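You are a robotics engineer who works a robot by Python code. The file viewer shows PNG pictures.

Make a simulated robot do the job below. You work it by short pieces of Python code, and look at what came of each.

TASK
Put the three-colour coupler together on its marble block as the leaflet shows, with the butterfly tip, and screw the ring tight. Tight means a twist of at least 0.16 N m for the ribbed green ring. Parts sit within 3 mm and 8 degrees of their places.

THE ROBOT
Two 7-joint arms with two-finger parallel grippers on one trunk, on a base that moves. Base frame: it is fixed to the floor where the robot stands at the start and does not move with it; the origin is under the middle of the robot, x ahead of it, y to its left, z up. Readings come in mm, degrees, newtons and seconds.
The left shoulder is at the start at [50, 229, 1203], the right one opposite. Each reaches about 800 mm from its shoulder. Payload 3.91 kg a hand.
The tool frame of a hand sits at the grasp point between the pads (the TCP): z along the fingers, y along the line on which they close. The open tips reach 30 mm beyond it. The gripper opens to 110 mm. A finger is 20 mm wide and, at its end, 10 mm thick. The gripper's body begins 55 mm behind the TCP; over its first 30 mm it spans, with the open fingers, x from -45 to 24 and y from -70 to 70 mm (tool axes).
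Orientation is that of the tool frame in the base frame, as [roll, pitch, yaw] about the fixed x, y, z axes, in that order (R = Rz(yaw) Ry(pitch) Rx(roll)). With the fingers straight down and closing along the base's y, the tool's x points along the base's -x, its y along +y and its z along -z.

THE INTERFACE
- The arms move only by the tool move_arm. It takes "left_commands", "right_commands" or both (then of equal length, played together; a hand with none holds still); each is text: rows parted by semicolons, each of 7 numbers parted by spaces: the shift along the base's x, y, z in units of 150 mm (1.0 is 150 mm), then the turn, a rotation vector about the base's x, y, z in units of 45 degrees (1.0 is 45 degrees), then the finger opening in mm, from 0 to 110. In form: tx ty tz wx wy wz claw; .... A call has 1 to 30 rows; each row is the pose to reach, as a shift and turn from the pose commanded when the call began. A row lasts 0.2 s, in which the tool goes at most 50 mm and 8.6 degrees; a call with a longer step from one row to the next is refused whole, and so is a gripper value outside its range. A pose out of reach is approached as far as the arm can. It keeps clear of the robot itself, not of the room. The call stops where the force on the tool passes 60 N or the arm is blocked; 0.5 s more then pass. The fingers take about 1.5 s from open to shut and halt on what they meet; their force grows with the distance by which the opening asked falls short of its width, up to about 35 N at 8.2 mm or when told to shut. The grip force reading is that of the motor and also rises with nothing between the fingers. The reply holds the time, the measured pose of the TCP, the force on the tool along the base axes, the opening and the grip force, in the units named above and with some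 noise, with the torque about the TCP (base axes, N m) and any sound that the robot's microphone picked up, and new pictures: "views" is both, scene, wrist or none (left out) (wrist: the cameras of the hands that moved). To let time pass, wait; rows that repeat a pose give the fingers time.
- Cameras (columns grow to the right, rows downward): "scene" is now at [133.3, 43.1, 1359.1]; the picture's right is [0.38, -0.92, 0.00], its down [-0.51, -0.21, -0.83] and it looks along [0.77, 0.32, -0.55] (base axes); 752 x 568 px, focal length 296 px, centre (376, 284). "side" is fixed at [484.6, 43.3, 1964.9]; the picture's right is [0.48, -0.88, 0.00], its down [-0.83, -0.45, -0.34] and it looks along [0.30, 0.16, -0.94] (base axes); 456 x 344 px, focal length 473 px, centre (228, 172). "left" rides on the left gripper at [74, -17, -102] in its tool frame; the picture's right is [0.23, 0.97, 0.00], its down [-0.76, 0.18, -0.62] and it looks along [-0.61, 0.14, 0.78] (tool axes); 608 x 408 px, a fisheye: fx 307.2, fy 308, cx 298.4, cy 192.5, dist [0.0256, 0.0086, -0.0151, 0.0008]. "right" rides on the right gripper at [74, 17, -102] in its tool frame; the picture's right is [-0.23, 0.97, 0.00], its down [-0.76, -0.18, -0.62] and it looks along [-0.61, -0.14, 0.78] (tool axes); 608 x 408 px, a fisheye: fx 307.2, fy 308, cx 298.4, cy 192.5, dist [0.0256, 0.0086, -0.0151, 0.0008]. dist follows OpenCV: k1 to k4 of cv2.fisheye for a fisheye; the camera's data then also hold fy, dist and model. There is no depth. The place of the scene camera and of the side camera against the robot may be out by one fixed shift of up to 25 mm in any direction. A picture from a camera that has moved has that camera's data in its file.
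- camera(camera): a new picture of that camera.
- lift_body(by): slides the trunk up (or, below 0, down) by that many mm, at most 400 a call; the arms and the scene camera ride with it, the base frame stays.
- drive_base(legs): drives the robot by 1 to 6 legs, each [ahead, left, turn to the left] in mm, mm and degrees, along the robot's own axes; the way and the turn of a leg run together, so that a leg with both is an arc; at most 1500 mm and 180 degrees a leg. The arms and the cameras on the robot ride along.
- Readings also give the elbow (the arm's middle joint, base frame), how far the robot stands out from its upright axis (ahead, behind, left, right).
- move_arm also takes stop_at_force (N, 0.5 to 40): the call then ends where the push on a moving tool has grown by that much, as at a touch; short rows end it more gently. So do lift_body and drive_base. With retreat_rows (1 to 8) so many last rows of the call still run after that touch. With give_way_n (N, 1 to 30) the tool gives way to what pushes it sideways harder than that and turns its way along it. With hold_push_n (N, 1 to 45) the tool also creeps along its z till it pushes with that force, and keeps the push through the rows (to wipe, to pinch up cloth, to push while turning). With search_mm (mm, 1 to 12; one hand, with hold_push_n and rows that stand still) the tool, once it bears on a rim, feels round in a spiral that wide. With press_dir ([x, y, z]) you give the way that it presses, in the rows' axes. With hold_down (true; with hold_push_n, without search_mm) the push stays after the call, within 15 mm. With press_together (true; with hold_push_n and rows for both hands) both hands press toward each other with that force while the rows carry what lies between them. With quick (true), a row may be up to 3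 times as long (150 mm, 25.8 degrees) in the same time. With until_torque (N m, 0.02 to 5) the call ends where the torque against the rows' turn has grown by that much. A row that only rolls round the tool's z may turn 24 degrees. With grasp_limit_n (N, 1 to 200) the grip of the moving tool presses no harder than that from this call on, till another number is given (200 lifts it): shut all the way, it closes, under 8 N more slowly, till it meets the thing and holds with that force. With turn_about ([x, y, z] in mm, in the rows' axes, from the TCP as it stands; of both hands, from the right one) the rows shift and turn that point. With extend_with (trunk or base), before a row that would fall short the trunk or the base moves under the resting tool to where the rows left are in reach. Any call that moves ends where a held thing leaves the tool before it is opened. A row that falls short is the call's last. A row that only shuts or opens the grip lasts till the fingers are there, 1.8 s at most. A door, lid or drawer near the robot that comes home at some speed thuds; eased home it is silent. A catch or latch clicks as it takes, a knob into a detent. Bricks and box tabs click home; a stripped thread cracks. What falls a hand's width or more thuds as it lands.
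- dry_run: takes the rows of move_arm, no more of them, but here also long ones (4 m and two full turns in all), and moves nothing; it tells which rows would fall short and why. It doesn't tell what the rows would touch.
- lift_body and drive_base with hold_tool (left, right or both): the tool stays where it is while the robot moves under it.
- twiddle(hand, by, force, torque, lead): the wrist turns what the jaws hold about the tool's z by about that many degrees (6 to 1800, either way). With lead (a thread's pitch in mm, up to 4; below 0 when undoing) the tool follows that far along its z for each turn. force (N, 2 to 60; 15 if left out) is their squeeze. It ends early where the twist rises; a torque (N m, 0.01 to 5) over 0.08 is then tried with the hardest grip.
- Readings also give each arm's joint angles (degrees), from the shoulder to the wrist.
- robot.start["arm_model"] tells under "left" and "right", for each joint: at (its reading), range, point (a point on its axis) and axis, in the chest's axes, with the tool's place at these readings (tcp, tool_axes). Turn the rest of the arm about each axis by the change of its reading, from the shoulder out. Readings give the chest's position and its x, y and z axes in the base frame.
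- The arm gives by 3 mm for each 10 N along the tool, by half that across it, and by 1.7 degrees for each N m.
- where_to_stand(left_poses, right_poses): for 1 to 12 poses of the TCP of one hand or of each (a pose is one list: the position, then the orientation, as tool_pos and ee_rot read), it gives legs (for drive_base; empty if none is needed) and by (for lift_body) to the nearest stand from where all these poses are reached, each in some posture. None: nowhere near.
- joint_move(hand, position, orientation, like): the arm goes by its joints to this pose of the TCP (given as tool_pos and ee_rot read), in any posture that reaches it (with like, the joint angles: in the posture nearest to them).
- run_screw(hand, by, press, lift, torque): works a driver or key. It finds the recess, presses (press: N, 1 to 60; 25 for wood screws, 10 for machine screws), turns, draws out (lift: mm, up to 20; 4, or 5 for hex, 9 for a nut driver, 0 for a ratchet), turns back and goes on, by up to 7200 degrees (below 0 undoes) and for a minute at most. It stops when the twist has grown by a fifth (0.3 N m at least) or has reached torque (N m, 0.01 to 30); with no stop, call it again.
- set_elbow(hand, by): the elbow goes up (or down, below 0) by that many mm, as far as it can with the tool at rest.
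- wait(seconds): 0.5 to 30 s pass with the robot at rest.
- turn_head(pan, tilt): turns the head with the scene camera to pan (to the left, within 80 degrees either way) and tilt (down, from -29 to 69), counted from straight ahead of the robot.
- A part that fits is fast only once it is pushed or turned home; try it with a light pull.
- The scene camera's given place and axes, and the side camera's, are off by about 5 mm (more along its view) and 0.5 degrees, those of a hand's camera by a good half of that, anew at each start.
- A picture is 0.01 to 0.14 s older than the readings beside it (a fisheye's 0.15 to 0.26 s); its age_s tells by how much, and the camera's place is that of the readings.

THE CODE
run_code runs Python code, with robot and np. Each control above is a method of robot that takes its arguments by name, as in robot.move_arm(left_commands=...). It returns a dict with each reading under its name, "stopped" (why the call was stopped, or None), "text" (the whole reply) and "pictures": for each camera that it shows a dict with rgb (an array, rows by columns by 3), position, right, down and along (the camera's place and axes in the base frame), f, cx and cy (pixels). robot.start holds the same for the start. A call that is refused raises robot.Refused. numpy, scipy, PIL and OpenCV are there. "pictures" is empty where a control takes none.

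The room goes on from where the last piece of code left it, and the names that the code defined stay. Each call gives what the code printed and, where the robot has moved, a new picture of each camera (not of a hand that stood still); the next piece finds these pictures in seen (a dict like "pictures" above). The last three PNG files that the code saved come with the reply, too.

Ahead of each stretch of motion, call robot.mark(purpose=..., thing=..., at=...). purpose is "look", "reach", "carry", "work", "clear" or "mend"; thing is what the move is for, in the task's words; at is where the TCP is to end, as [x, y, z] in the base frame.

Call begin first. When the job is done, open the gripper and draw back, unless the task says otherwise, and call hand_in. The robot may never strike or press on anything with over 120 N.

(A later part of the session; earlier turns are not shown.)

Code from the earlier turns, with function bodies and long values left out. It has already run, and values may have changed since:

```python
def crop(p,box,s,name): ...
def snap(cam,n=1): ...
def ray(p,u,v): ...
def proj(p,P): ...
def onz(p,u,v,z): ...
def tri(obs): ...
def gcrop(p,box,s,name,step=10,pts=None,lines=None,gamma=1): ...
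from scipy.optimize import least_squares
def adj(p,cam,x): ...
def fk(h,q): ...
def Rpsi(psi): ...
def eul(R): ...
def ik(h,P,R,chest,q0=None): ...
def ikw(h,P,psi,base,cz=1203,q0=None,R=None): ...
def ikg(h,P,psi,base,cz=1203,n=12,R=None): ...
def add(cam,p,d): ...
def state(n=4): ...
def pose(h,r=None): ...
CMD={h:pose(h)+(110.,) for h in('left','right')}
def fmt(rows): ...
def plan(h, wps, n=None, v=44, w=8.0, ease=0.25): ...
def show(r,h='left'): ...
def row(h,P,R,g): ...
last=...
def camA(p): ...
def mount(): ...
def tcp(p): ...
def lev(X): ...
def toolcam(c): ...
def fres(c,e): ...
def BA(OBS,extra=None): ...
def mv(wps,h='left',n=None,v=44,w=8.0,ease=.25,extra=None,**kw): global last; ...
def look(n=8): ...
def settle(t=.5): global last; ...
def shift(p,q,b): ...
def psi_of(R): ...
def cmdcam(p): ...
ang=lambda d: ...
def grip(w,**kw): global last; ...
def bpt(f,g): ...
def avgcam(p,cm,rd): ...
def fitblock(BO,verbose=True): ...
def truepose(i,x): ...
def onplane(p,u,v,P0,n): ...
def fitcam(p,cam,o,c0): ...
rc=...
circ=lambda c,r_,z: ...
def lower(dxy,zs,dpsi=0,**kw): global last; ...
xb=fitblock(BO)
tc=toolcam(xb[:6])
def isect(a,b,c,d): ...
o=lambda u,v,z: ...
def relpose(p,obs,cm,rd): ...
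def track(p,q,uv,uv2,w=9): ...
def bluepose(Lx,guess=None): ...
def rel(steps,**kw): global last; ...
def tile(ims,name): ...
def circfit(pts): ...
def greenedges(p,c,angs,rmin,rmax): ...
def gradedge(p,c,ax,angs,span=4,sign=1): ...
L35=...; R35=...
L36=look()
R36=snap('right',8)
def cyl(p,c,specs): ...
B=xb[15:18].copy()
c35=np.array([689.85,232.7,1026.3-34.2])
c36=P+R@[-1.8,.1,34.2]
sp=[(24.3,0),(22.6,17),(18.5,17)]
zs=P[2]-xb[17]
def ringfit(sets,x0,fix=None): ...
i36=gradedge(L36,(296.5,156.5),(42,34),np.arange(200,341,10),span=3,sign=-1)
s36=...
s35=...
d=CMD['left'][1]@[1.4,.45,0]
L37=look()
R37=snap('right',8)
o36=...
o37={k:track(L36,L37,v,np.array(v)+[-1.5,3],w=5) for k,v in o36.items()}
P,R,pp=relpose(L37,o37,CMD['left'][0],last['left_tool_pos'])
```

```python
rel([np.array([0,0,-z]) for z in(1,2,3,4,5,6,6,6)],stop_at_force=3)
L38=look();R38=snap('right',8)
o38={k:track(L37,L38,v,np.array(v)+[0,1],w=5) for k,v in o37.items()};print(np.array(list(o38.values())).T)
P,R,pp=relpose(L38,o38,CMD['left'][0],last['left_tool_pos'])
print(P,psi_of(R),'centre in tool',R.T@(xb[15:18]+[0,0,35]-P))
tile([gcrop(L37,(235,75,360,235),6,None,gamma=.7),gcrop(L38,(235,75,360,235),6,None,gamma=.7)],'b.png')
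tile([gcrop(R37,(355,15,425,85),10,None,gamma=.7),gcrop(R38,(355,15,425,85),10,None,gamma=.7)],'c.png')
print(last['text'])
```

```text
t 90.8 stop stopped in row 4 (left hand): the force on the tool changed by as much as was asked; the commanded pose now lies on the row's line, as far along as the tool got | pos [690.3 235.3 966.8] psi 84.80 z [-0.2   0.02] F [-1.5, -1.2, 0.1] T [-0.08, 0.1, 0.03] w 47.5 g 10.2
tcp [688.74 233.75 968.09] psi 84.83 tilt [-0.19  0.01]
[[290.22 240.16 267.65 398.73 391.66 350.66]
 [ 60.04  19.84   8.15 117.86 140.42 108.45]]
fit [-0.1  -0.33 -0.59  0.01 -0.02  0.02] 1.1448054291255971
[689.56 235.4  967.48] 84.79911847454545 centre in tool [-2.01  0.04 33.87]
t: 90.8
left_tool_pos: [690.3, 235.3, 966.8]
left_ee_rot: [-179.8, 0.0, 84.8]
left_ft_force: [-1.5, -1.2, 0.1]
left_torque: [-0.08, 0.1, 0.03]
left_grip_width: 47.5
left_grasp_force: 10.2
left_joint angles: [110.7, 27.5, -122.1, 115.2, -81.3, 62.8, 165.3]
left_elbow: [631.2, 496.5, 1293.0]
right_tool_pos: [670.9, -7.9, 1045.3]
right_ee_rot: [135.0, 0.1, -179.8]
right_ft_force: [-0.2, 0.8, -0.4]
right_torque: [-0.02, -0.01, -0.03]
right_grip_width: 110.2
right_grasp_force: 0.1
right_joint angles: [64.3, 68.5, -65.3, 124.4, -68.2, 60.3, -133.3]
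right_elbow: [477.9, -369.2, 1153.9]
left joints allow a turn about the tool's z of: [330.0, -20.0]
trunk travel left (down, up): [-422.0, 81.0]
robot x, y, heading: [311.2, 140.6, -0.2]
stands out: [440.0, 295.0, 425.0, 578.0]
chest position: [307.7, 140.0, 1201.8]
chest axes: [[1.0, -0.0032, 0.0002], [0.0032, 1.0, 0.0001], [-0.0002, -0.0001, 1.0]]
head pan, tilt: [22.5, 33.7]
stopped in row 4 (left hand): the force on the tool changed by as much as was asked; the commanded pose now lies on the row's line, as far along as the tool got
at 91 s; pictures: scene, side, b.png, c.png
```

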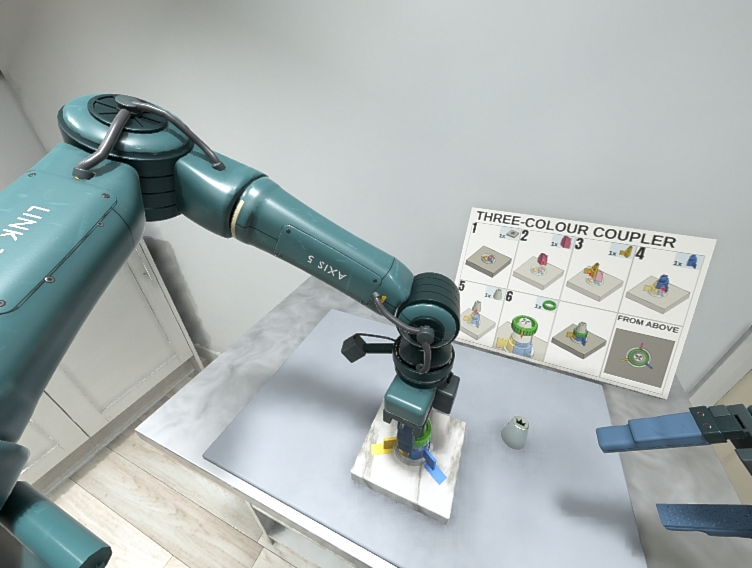

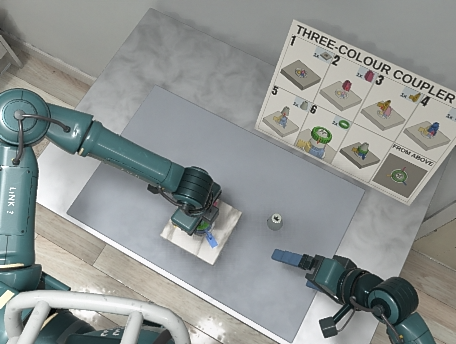

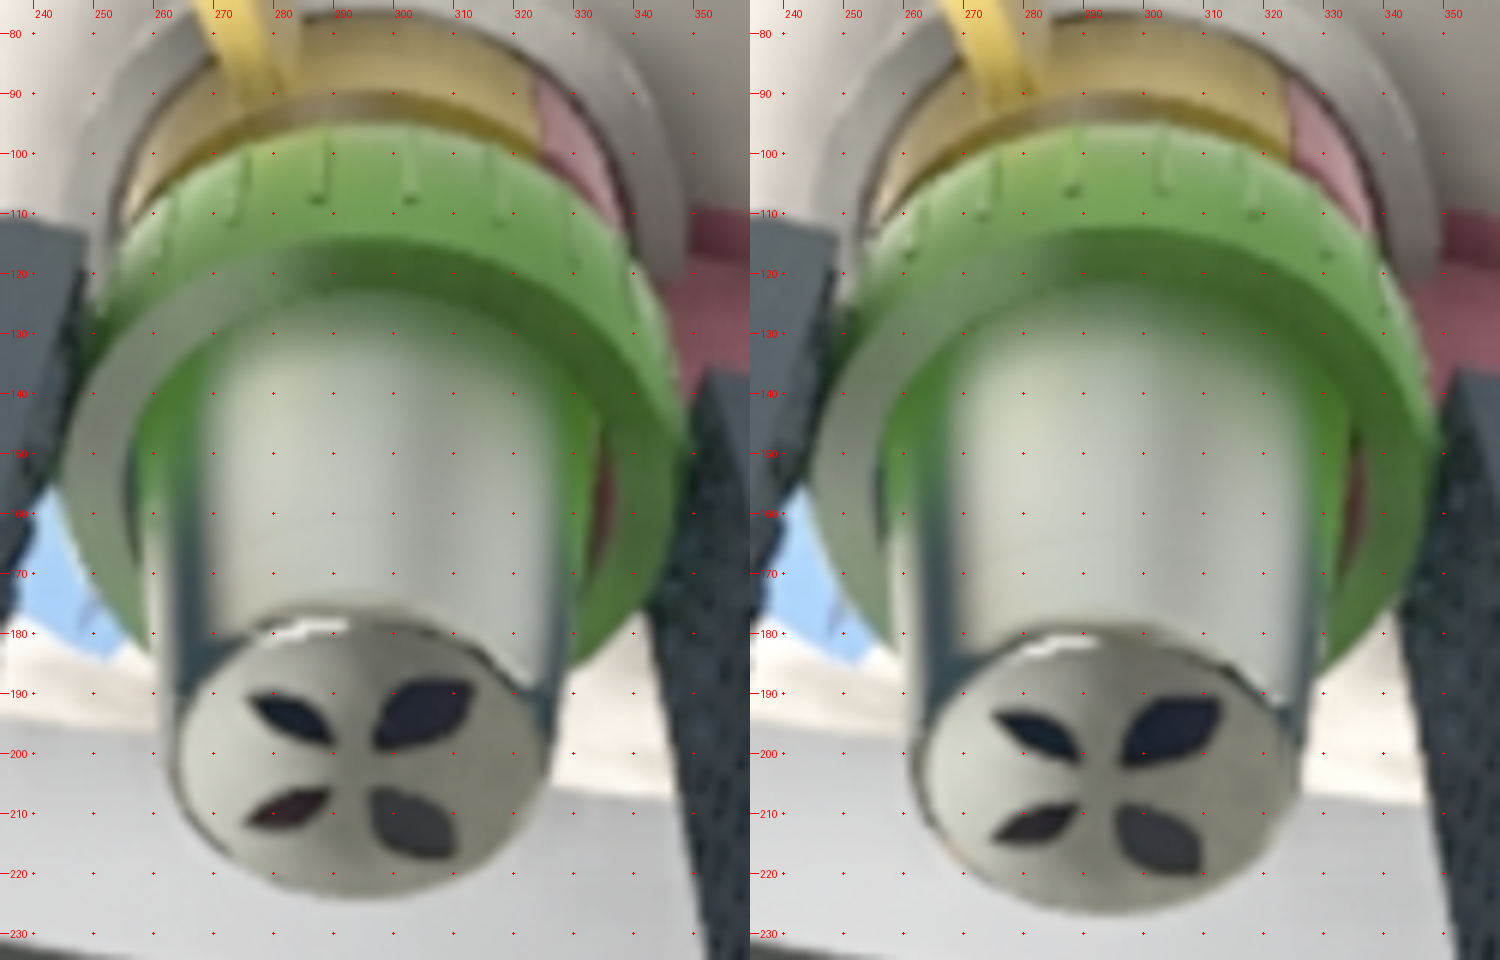

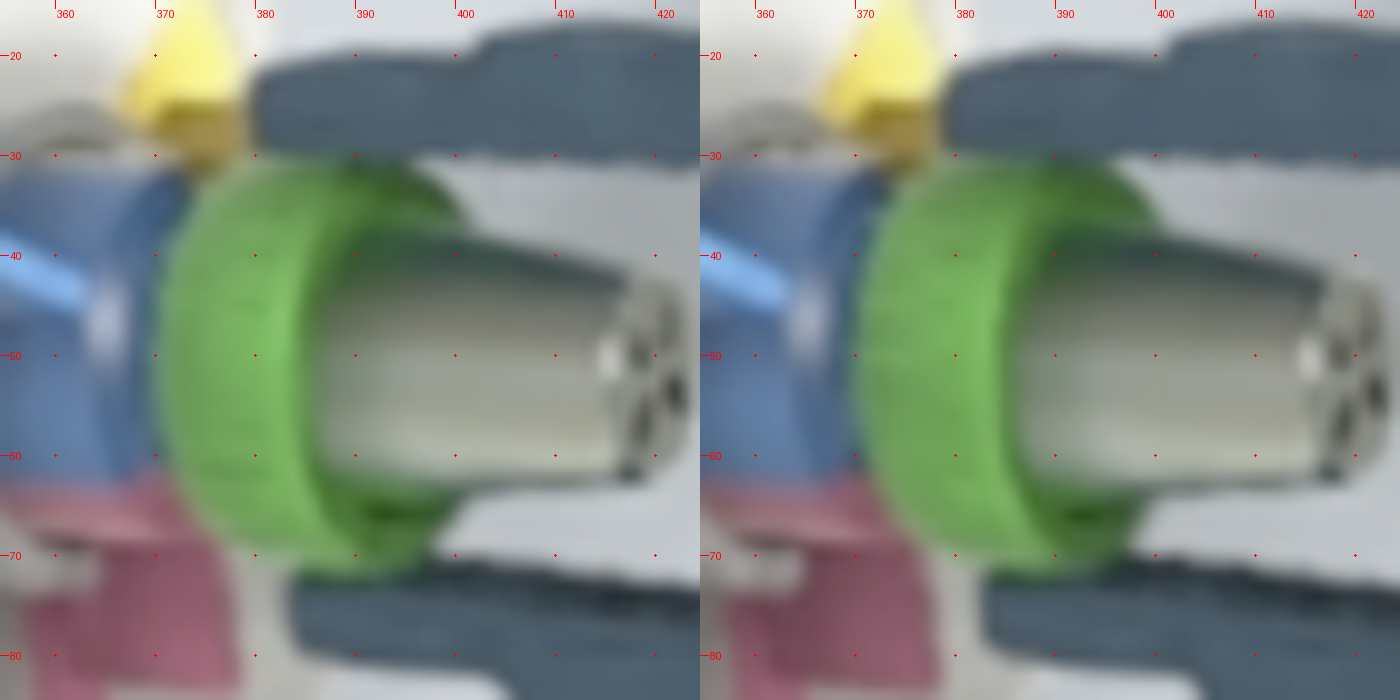

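```python
robot.mark(purpose='work',thing='ribbed green ring',at=[689.5,233.5,964])
def screw(total,step,about,g=0,sh=(0,0,0),**kw):
    global last
    n=int(np.ceil(abs(total)/step));rows=[[sh[0]/150,sh[1]/150,sh[2]/150*(i+1)/n,0,0,-total*(i+1)/n/45,g] for i in range(n)]
    if about is not None: kw['turn_about']=[float(v) for v in about]
    last=robot.move_arm(left_commands=fmt(rows),**kw)
    P,R=pose('left');CMD['left']=(P,Rpsi(psi_of(R)),g);show(last)
ab=Rpsi(84.8)@[-1.9,0,0]
try: screw(312,12,ab,sh=(-.15,-.1,0),hold_push_n=3,until_torque=0.11)
except robot.Refused as e:
    print('refused',e);screw(250,8.4,ab,sh=(-.15,-.1,0),hold_push_n=3,until_torque=0.11)
print(last['text'])
L39=look();R39=snap('right',8)
tile([gcrop(L38,(235,75,360,235),6,None,gamma=.7),gcrop(L39,(235,75,360,235),6,None,gamma=.7)],'b.png')
tile([gcrop(R38,(345,15,425,85),10,None,gamma=.7),gcrop(R39,(345,15,425,85),10,None,gamma=.7)],'c.png')
```

```text
t 96.4 stop None | pos [689.1 234.7 964. ] psi 132.80 z [-0. -0.] F [0.2, 0.5, 3.0] T [-0.01, -0.04, 0.02] w 47.2 g 9.9
t: 96.4
left_tool_pos: [689.1, 234.7, 964.0]
left_ee_rot: [-180.0, 0.0, 132.8]
left_ft_force: [0.2, 0.5, 3.0]
left_torque: [-0.01, -0.04, 0.02]
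left_grip_width: 47.2
left_grasp_force: 9.9
left_joint angles: [98.4, 32.4, -108.5, 115.5, -89.5, 74.3, -145.1]
left_elbow: [631.0, 518.5, 1235.1]
right_tool_pos: [670.8, -7.9, 1045.3]
right_ee_rot: [135.0, 0.1, -179.8]
right_ft_force: [0.3, 0.4, 0.1]
right_torque: [-0.01, 0.05, 0.01]
right_grip_width: 110.2
right_grasp_force: 0.0
right_joint angles: [64.3, 68.5, -65.3, 124.4, -68.2, 60.3, -133.3]
right_elbow: [477.9, -369.2, 1153.9]
left joints allow a turn about the tool's z of: [20.0, -310.0]
trunk travel left (down, up): [-422.0, 81.0]
robot x, y, heading: [311.2, 140.6, -0.2]
stands out: [438.0, 295.0, 444.0, 578.0]
chest position: [307.6, 140.0, 1201.8]
chest axes: [[1.0, -0.0032, 0.0003], [0.0032, 1.0, 0.0001], [-0.0003, -0.0001, 1.0]]
head pan, tilt: [22.5, 33.7]
tcp [689.42 235.12 964.19] psi 132.86 tilt [0.06 0.03]
at 96 s; pictures: scene, left, side, b.png, c.png
```

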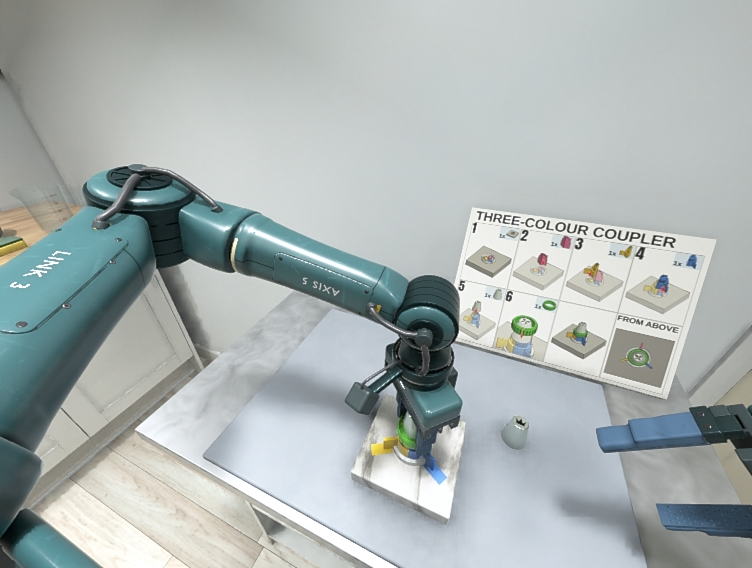

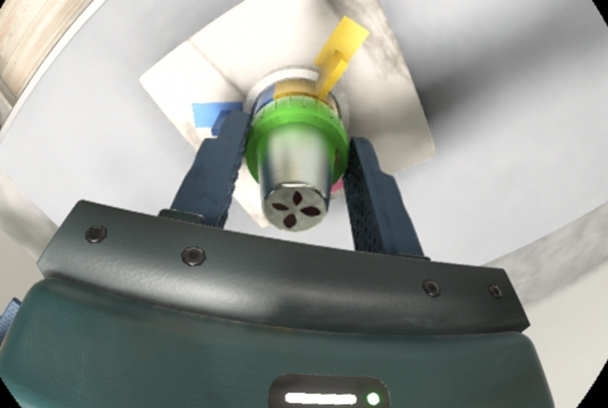

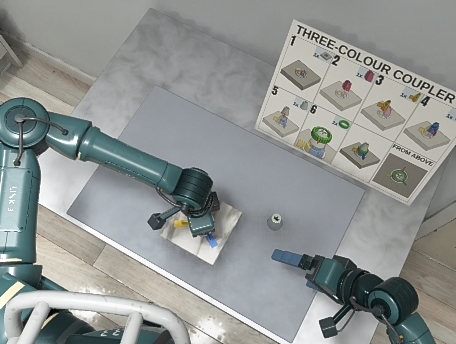

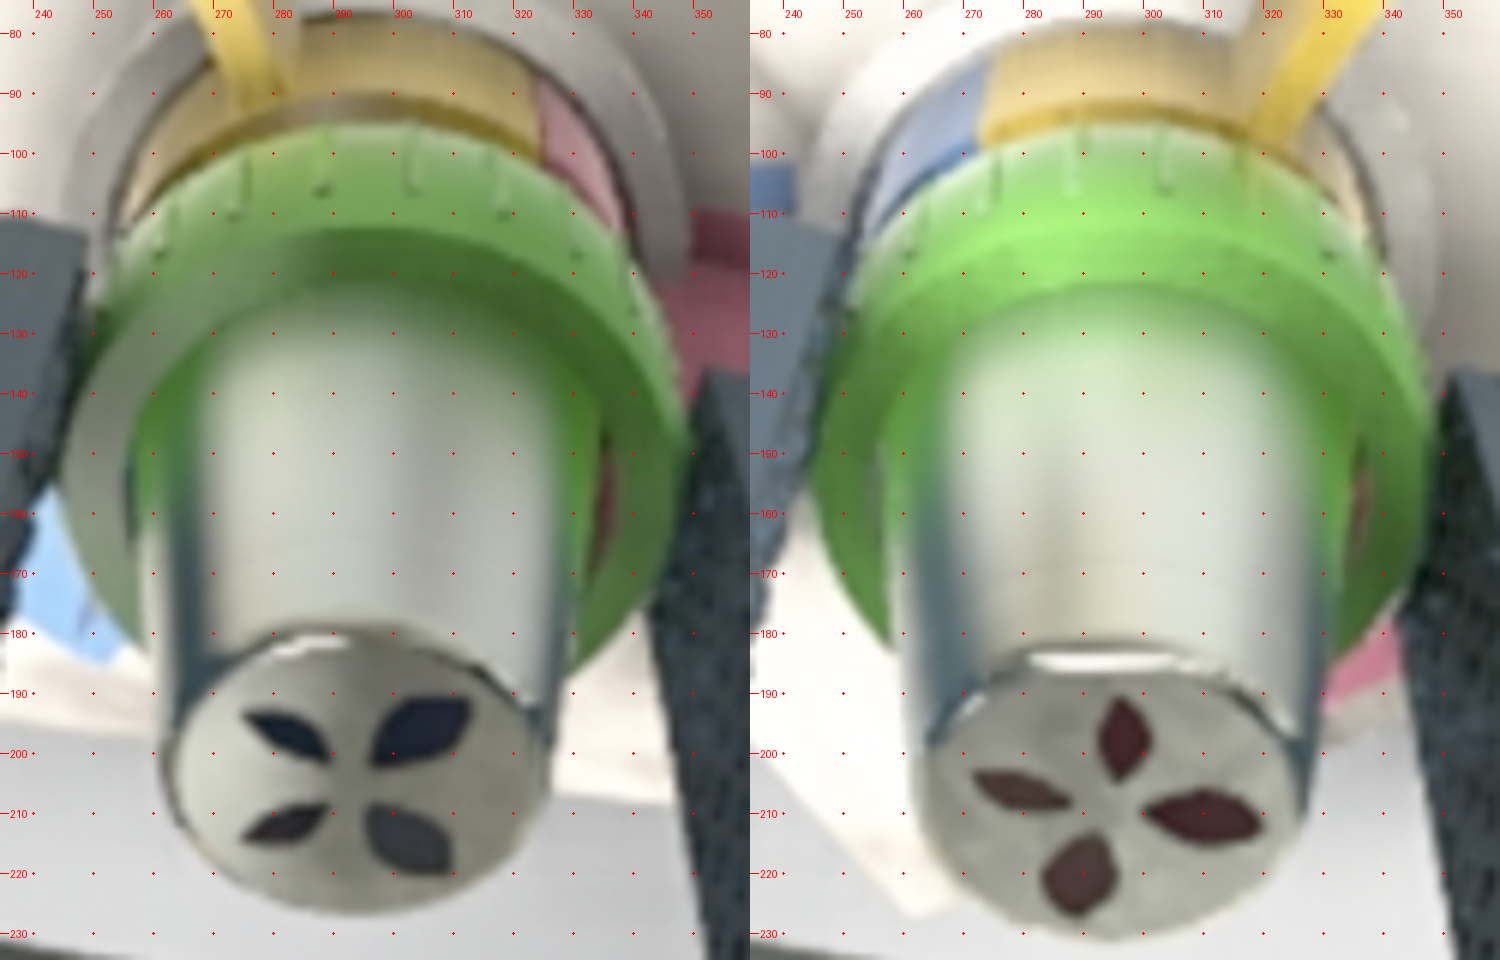

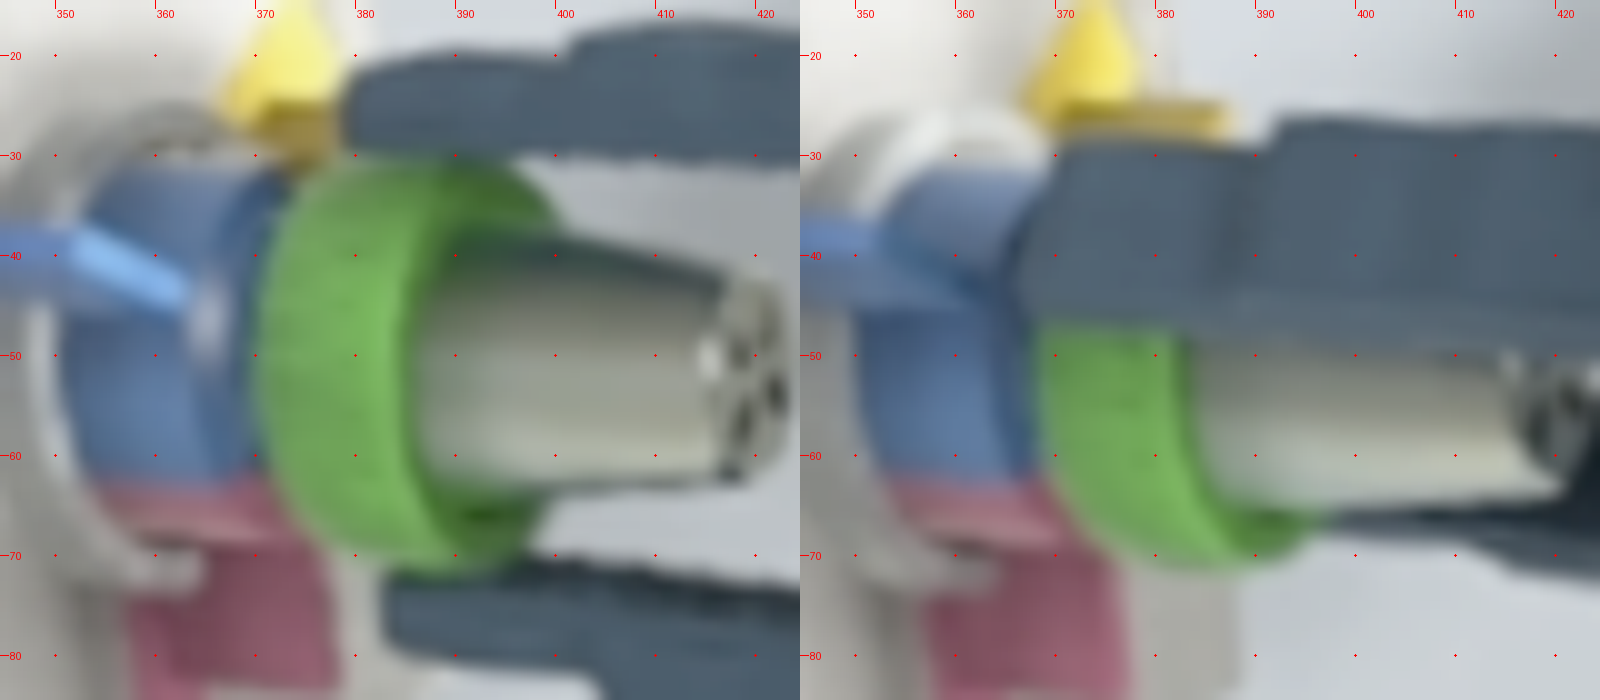

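```python
grip(60)
if last['left_grip_width']>55:
    sh=Rpsi(132.8)@[-1.8,0,0]+[0,0,.6]
    n=15;u=np.arange(1,n+1)/n;u=u-.15*np.sin(2*np.pi*u)/(2*np.pi)
    rows=[[*(sh*k/150),0,0,300*k/45,60] for k in u];rows.append(rows[-1])
    last=robot.move_arm(left_commands=fmt(rows));P,R=pose('left');CMD['left']=(P,Rpsi(psi_of(R)),60);show(last)
    L40=look();R40=snap('right',8)
    gcrop(L40,(200,0,420,240),5.5,'b.png',gamma=.8)
    tile([gcrop(R38,(345,15,425,85),10,None,gamma=.7),gcrop(R40,(345,15,425,85),10,None,gamma=.7)],'c.png')
    print(last['left_joint angles'])
```

```text
t 97.0 stop None | pos [688.3 235.2 963.1] psi 132.90 z [ 0.07 -0.07] F [0.4, -0.1, 0.2] T [0.0, -0.01, 0.0] w 60.4 g 0.1
t 100.7 stop None | pos [689.9 234.2 963. ] psi 73.10 z [0.22 0.04] F [0.1, 0.4, 0.8] T [0.02, 0.01, -0.01] w 60.4 g 0.0
tcp [689.93 231.8  965.18] psi 73.02 tilt [0.17 0.04]
[99.8, 31.6, -110.4, 115.3, -88.9, 72.7, 155.3]
at 101 s; pictures: scene, left, side, b.png, c.png
```

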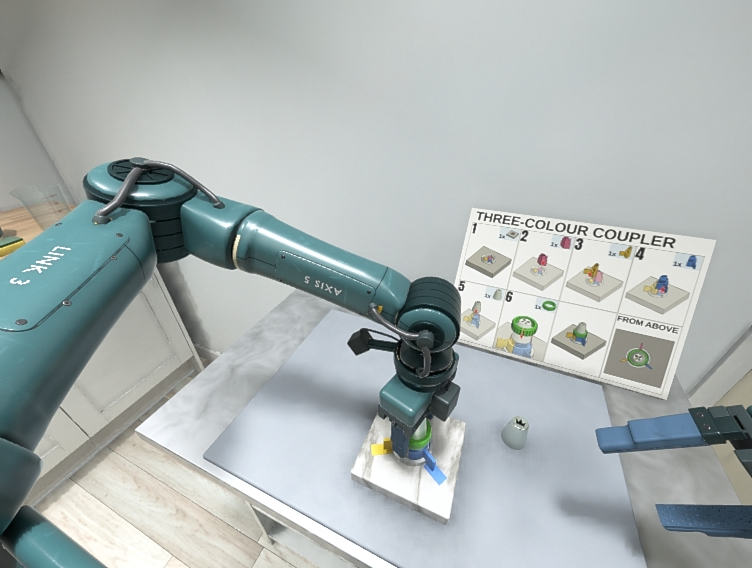

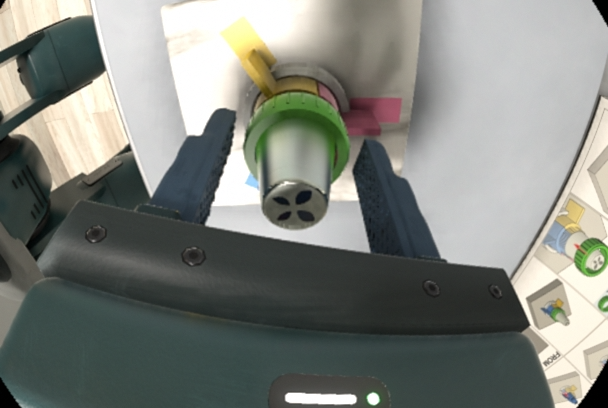

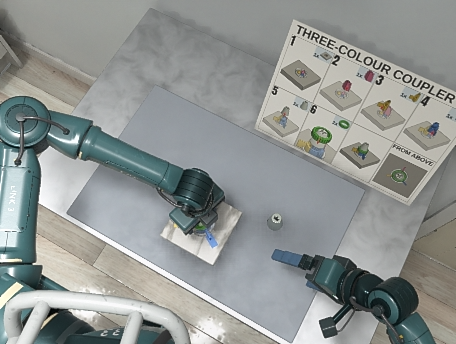

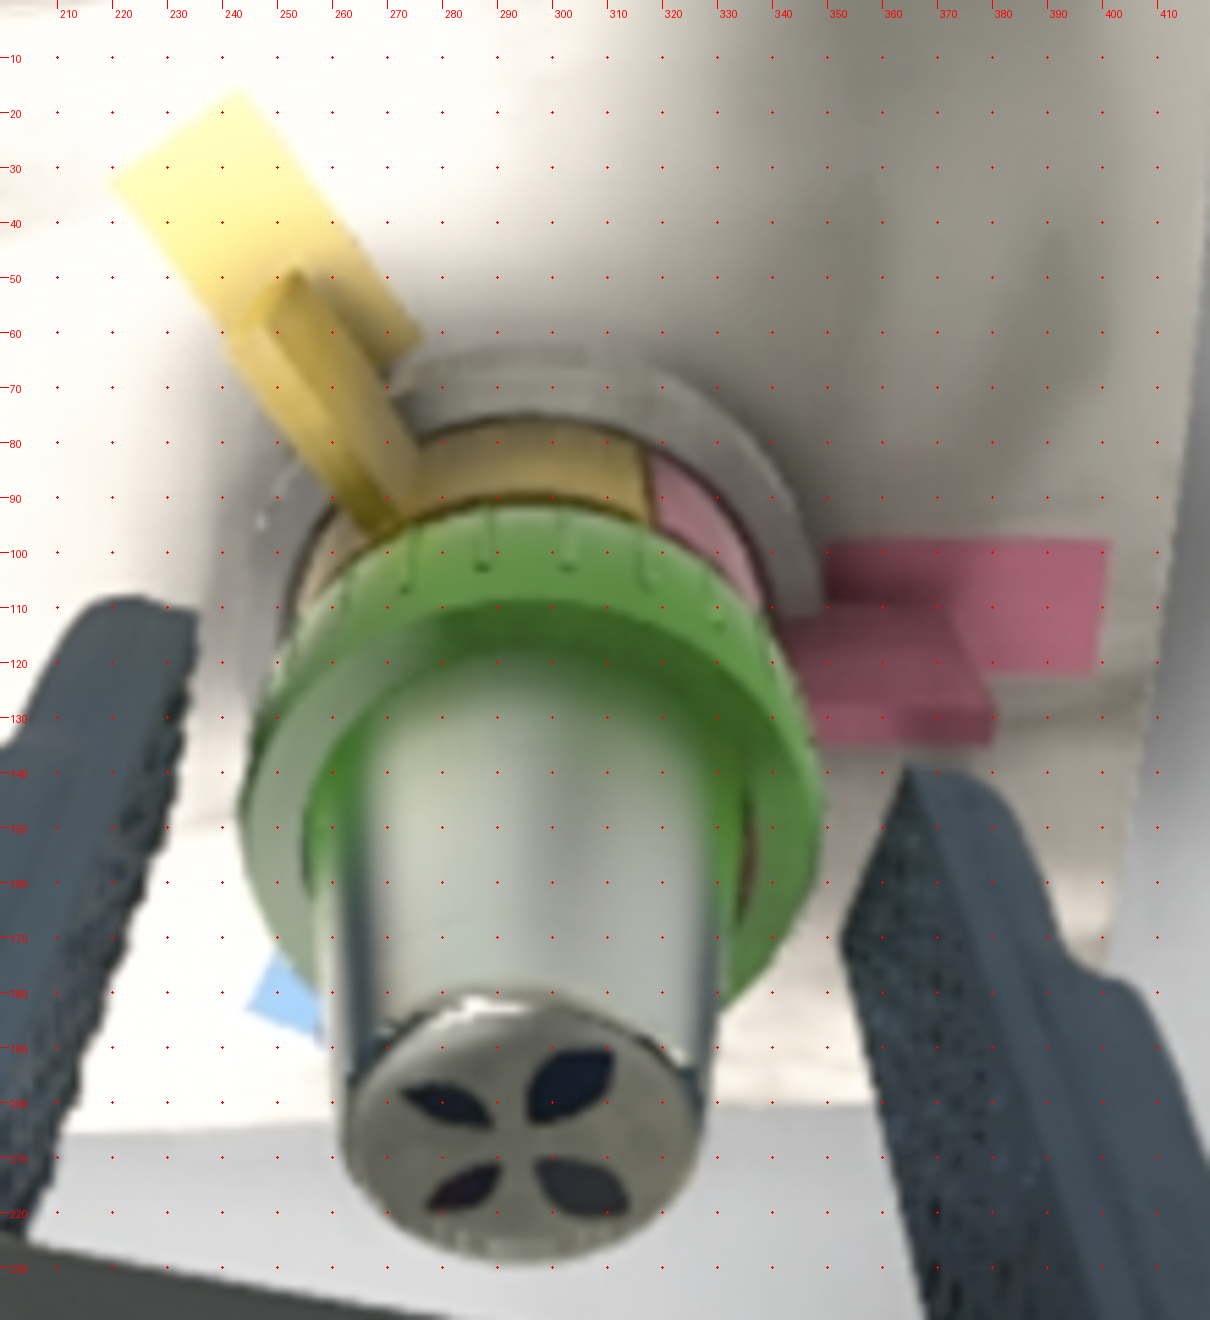

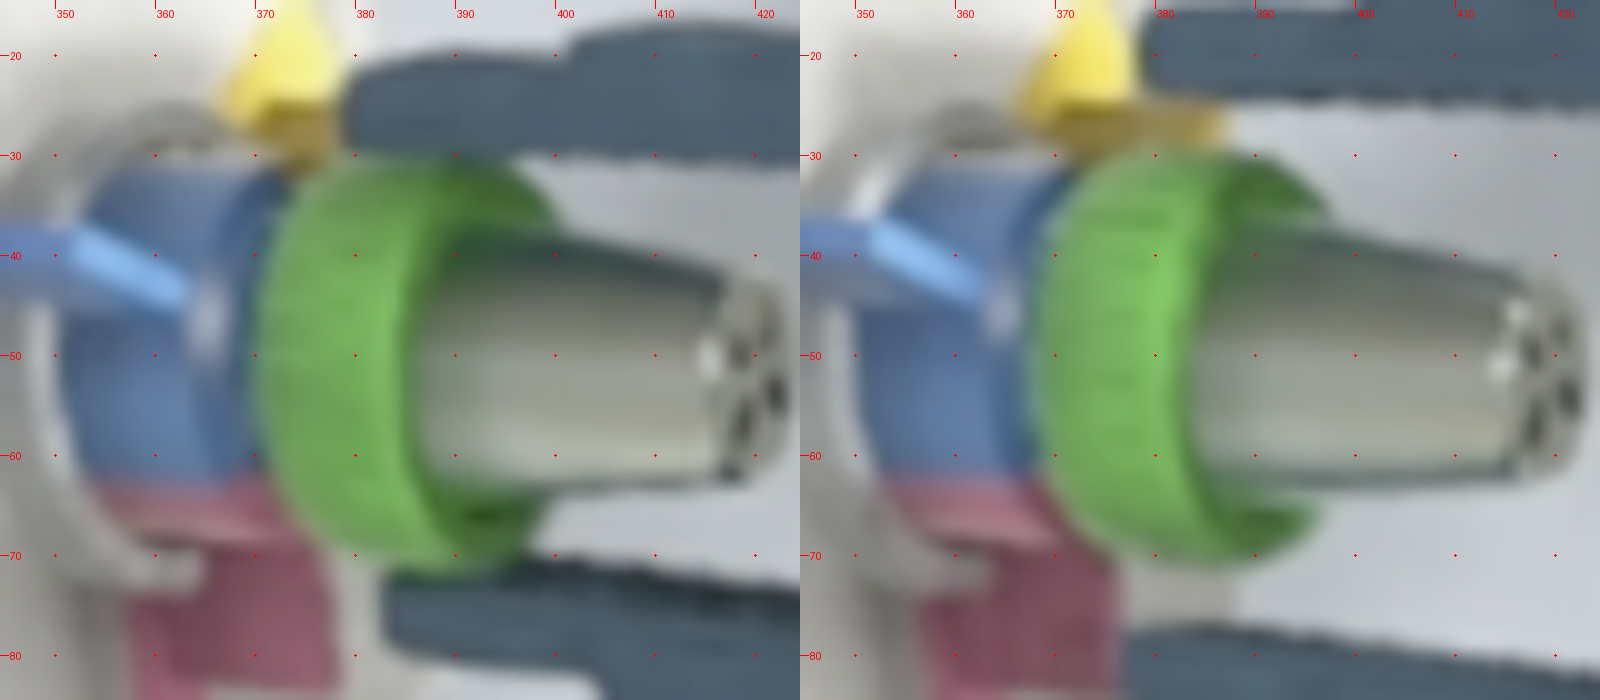

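```python
robot.mark(purpose='work',thing='ribbed green ring',at=[689.5,233.5,961])
grip(0)
L41=look()
screw(300,10,Rpsi(73)@[-.3,-.2,0],hold_push_n=3,until_torque=0.11)
print(last['text'])
L42=look();R42=snap('right',8)
tile([gcrop(L41,(235,75,360,240),6,None,gamma=.7),gcrop(L42,(235,75,360,240),6,None,gamma=.7)],'b.png')
tile([gcrop(R40,(345,15,425,85),10,None,gamma=.7),gcrop(R42,(345,15,425,85),10,None,gamma=.7)],'c.png')
```

```text
t 102.0 stop None | pos [689.9 234.3 963.1] psi 73.30 z [0.12 0.07] F [-0.6, -0.7, -0.4] T [-0.01, 0.0, -0.01] w 47.4 g 7.3
tcp [689.89 231.8  965.28] psi 73.08 tilt [0.16 0.04]
t 108.5 stop None | pos [688.6 234.3 960.5] psi 133.00 z [0.22 0.2 ] F [-0.8, -0.1, 3.3] T [0.07, -0.01, -0.01] w 47.4 g 7.8
t: 108.5
left_tool_pos: [688.6, 234.3, 960.5]
left_ee_rot: [179.7, 0.0, 133.0]
left_ft_force: [-0.8, -0.1, 3.3]
left_torque: [0.07, -0.01, -0.01]
left_grip_width: 47.4
left_grasp_force: 7.8
left_joint angles: [94.6, 32.7, -105.1, 115.2, -92.0, 77.2, -144.7]
left_elbow: [630.1, 521.8, 1220.9]
right_tool_pos: [670.9, -7.9, 1045.4]
right_ee_rot: [135.0, 0.1, -179.8]
right_ft_force: [0.5, 0.0, 0.0]
right_torque: [0.01, -0.02, -0.01]
right_grip_width: 110.2
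right_grasp_force: 0.0
right_joint angles: [64.2, 68.5, -65.4, 124.4, -68.2, 60.2, -133.4]
right_elbow: [477.9, -369.2, 1153.9]
left joints allow a turn about the tool's z of: [20.0, -320.0]
trunk travel left (down, up): [-422.0, 81.0]
robot x, y, heading: [311.2, 140.6, -0.2]
stands out: [438.0, 295.0, 444.0, 578.0]
chest position: [307.5, 140.3, 1202.8]
chest axes: [[1.0, -0.0032, 0.0002], [0.0032, 1.0, 0.0], [-0.0002, 0.0, 1.0]]
head pan, tilt: [22.5, 33.7]
tcp [690.62 232.47 961.51] psi 133.04 tilt [0.21 0.22]
at 108 s; pictures: scene, left, side, b.png, c.png
```

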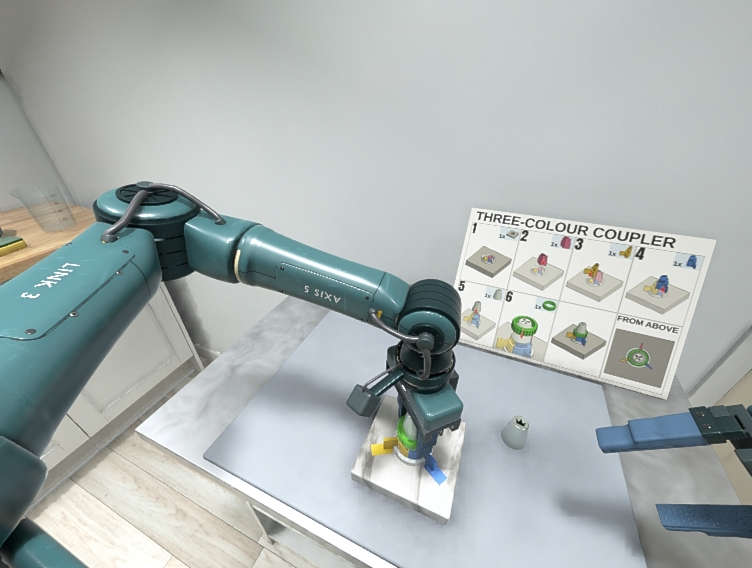

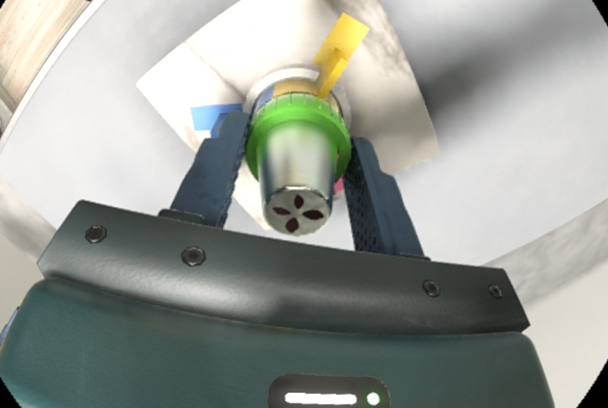

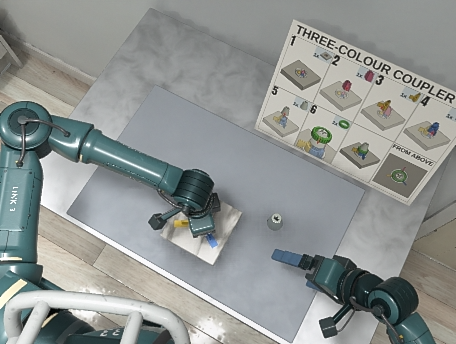

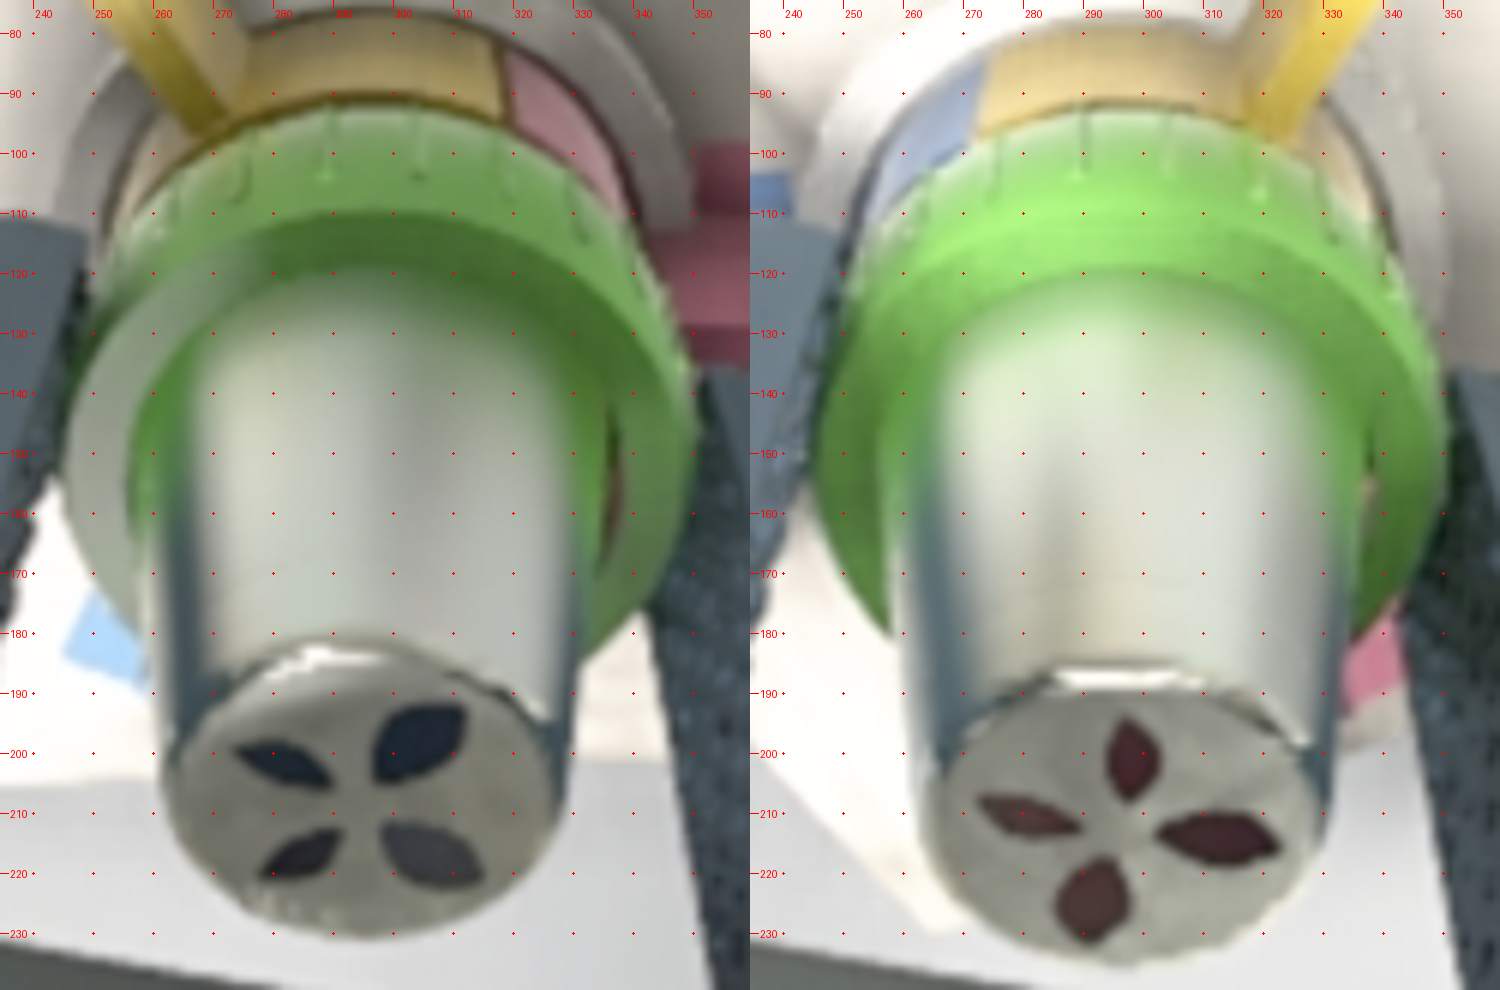

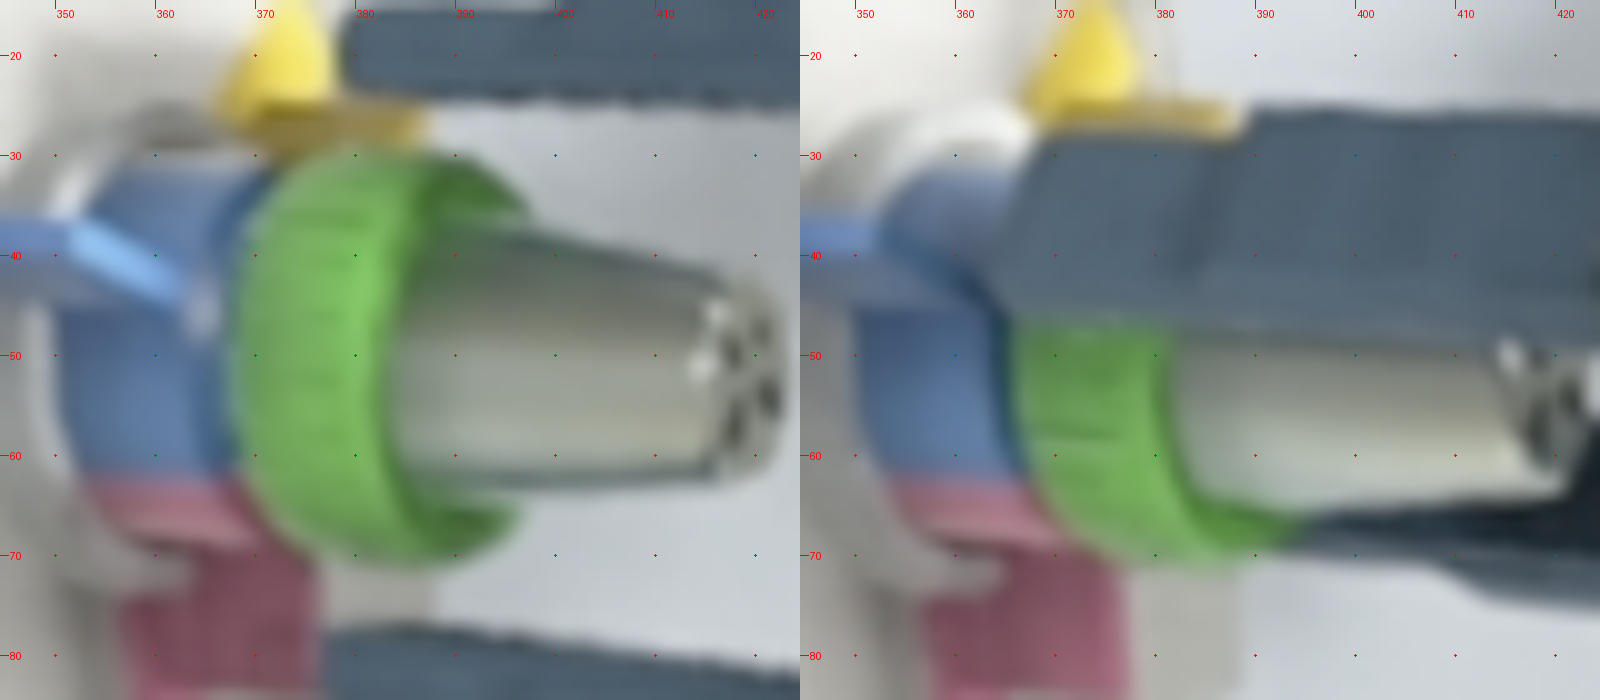

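```python
robot.mark(purpose='work',thing='ribbed green ring',at=[689.5,233.5,960])
grip(60)
if last['left_grip_width']>55:
    sh=np.array([0,0,1.4])
    n=12;u=np.arange(1,n+1)/n;u=u-.15*np.sin(2*np.pi*u)/(2*np.pi)
    rows=[[*(sh*min(1,k*6)/150),0,0,245*k/45,60] for k in u];rows.append(rows[-1])
    last=robot.move_arm(left_commands=fmt(rows));P,R=pose('left');CMD['left']=(P,Rpsi(psi_of(R)),60);show(last)
    if not last['stopped']:
        grip(0,grasp_limit_n=11)
        L43=look()
        screw(240,8,None,hold_push_n=3,until_torque=0.09)
        print(last['text'])
        L44=look();R44=snap('right',8)
        tile([gcrop(L43,(235,75,360,240),6,None,gamma=.7),gcrop(L44,(235,75,360,240),6,None,gamma=.7)],'b.png')
        tile([gcrop(R42,(345,15,425,85),10,None,gamma=.7),gcrop(R44,(345,15,425,85),10,None,gamma=.7)],'c.png')
```

```text
t 109.0 stop None | pos [688.8 233.8 961. ] psi 132.80 z [0.22 0.2 ] F [0.3, -0.6, 0.4] T [0.0, 0.01, 0.01] w 59.4 g 0.1
t 111.8 stop None | pos [689.9 233.5 963.4] psi 18.10 z [0.1  0.03] F [0.2, -1.2, 0.0] T [0.01, 0.01, -0.04] w 59.4 g 0.0
t 113.3 stop None | pos [689.9 233.6 963.5] psi 18.10 z [0.1  0.03] F [0.4, -0.1, 0.3] T [-0.01, 0.03, 0.01] w 46.5 g 10.2
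tcp [689.53 231.89 962.18] psi 18.22 tilt [ 0.22 -0.11]
t 116.5 stop stopped in row 12 (left hand): the torque grew by the amount asked; the commanded pose is now the measured one | pos [689.5 232.6 960.7] psi 286.80 z [0.04 0.22] F [0.5, 0.0, 0.0] T [-0.02, 0.0, -0.05] w 46.4 g 9.9
t: 116.5
left_tool_pos: [689.5, 232.6, 960.7]
left_ee_rot: [-179.9, 0.2, -73.2]
left_ft_force: [0.5, 0.0, 0.0]
left_torque: [-0.02, 0.0, -0.05]
left_grip_width: 46.4
left_grasp_force: 9.9
left_joint angles: [91.8, 33.4, -101.7, 115.2, -93.2, 79.7, 8.9]
left_elbow: [630.0, 522.8, 1205.6]
right_tool_pos: [671.0, -7.9, 1045.2]
right_ee_rot: [135.0, 0.0, -179.8]
right_ft_force: [0.5, 0.2, -0.3]
right_torque: [-0.03, 0.01, -0.03]
right_grip_width: 110.2
right_grasp_force: 0.1
right_joint angles: [64.4, 68.5, -65.4, 124.4, -68.1, 60.3, -133.3]
right_elbow: [477.9, -369.2, 1153.9]
left joints allow a turn about the tool's z of: [180.0, -160.0]
trunk travel left (down, up): [-422.0, 81.0]
robot x, y, heading: [311.2, 140.6, -0.2]
stands out: [442.0, 295.0, 446.0, 578.0]
chest position: [309.2, 140.1, 1202.4]
chest axes: [[1.0, -0.0032, 0.0], [0.0032, 1.0, 0.0], [0.0, 0.0, 1.0]]
head pan, tilt: [22.5, 33.7]
stopped in row 12 (left hand): the torque grew by the amount asked; the commanded pose is now the measured one
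tcp [688.73 234.37 961.5 ] psi 286.82 tilt [0.07 0.08]
at 117 s; pictures: scene, left, side, b.png, c.png
```

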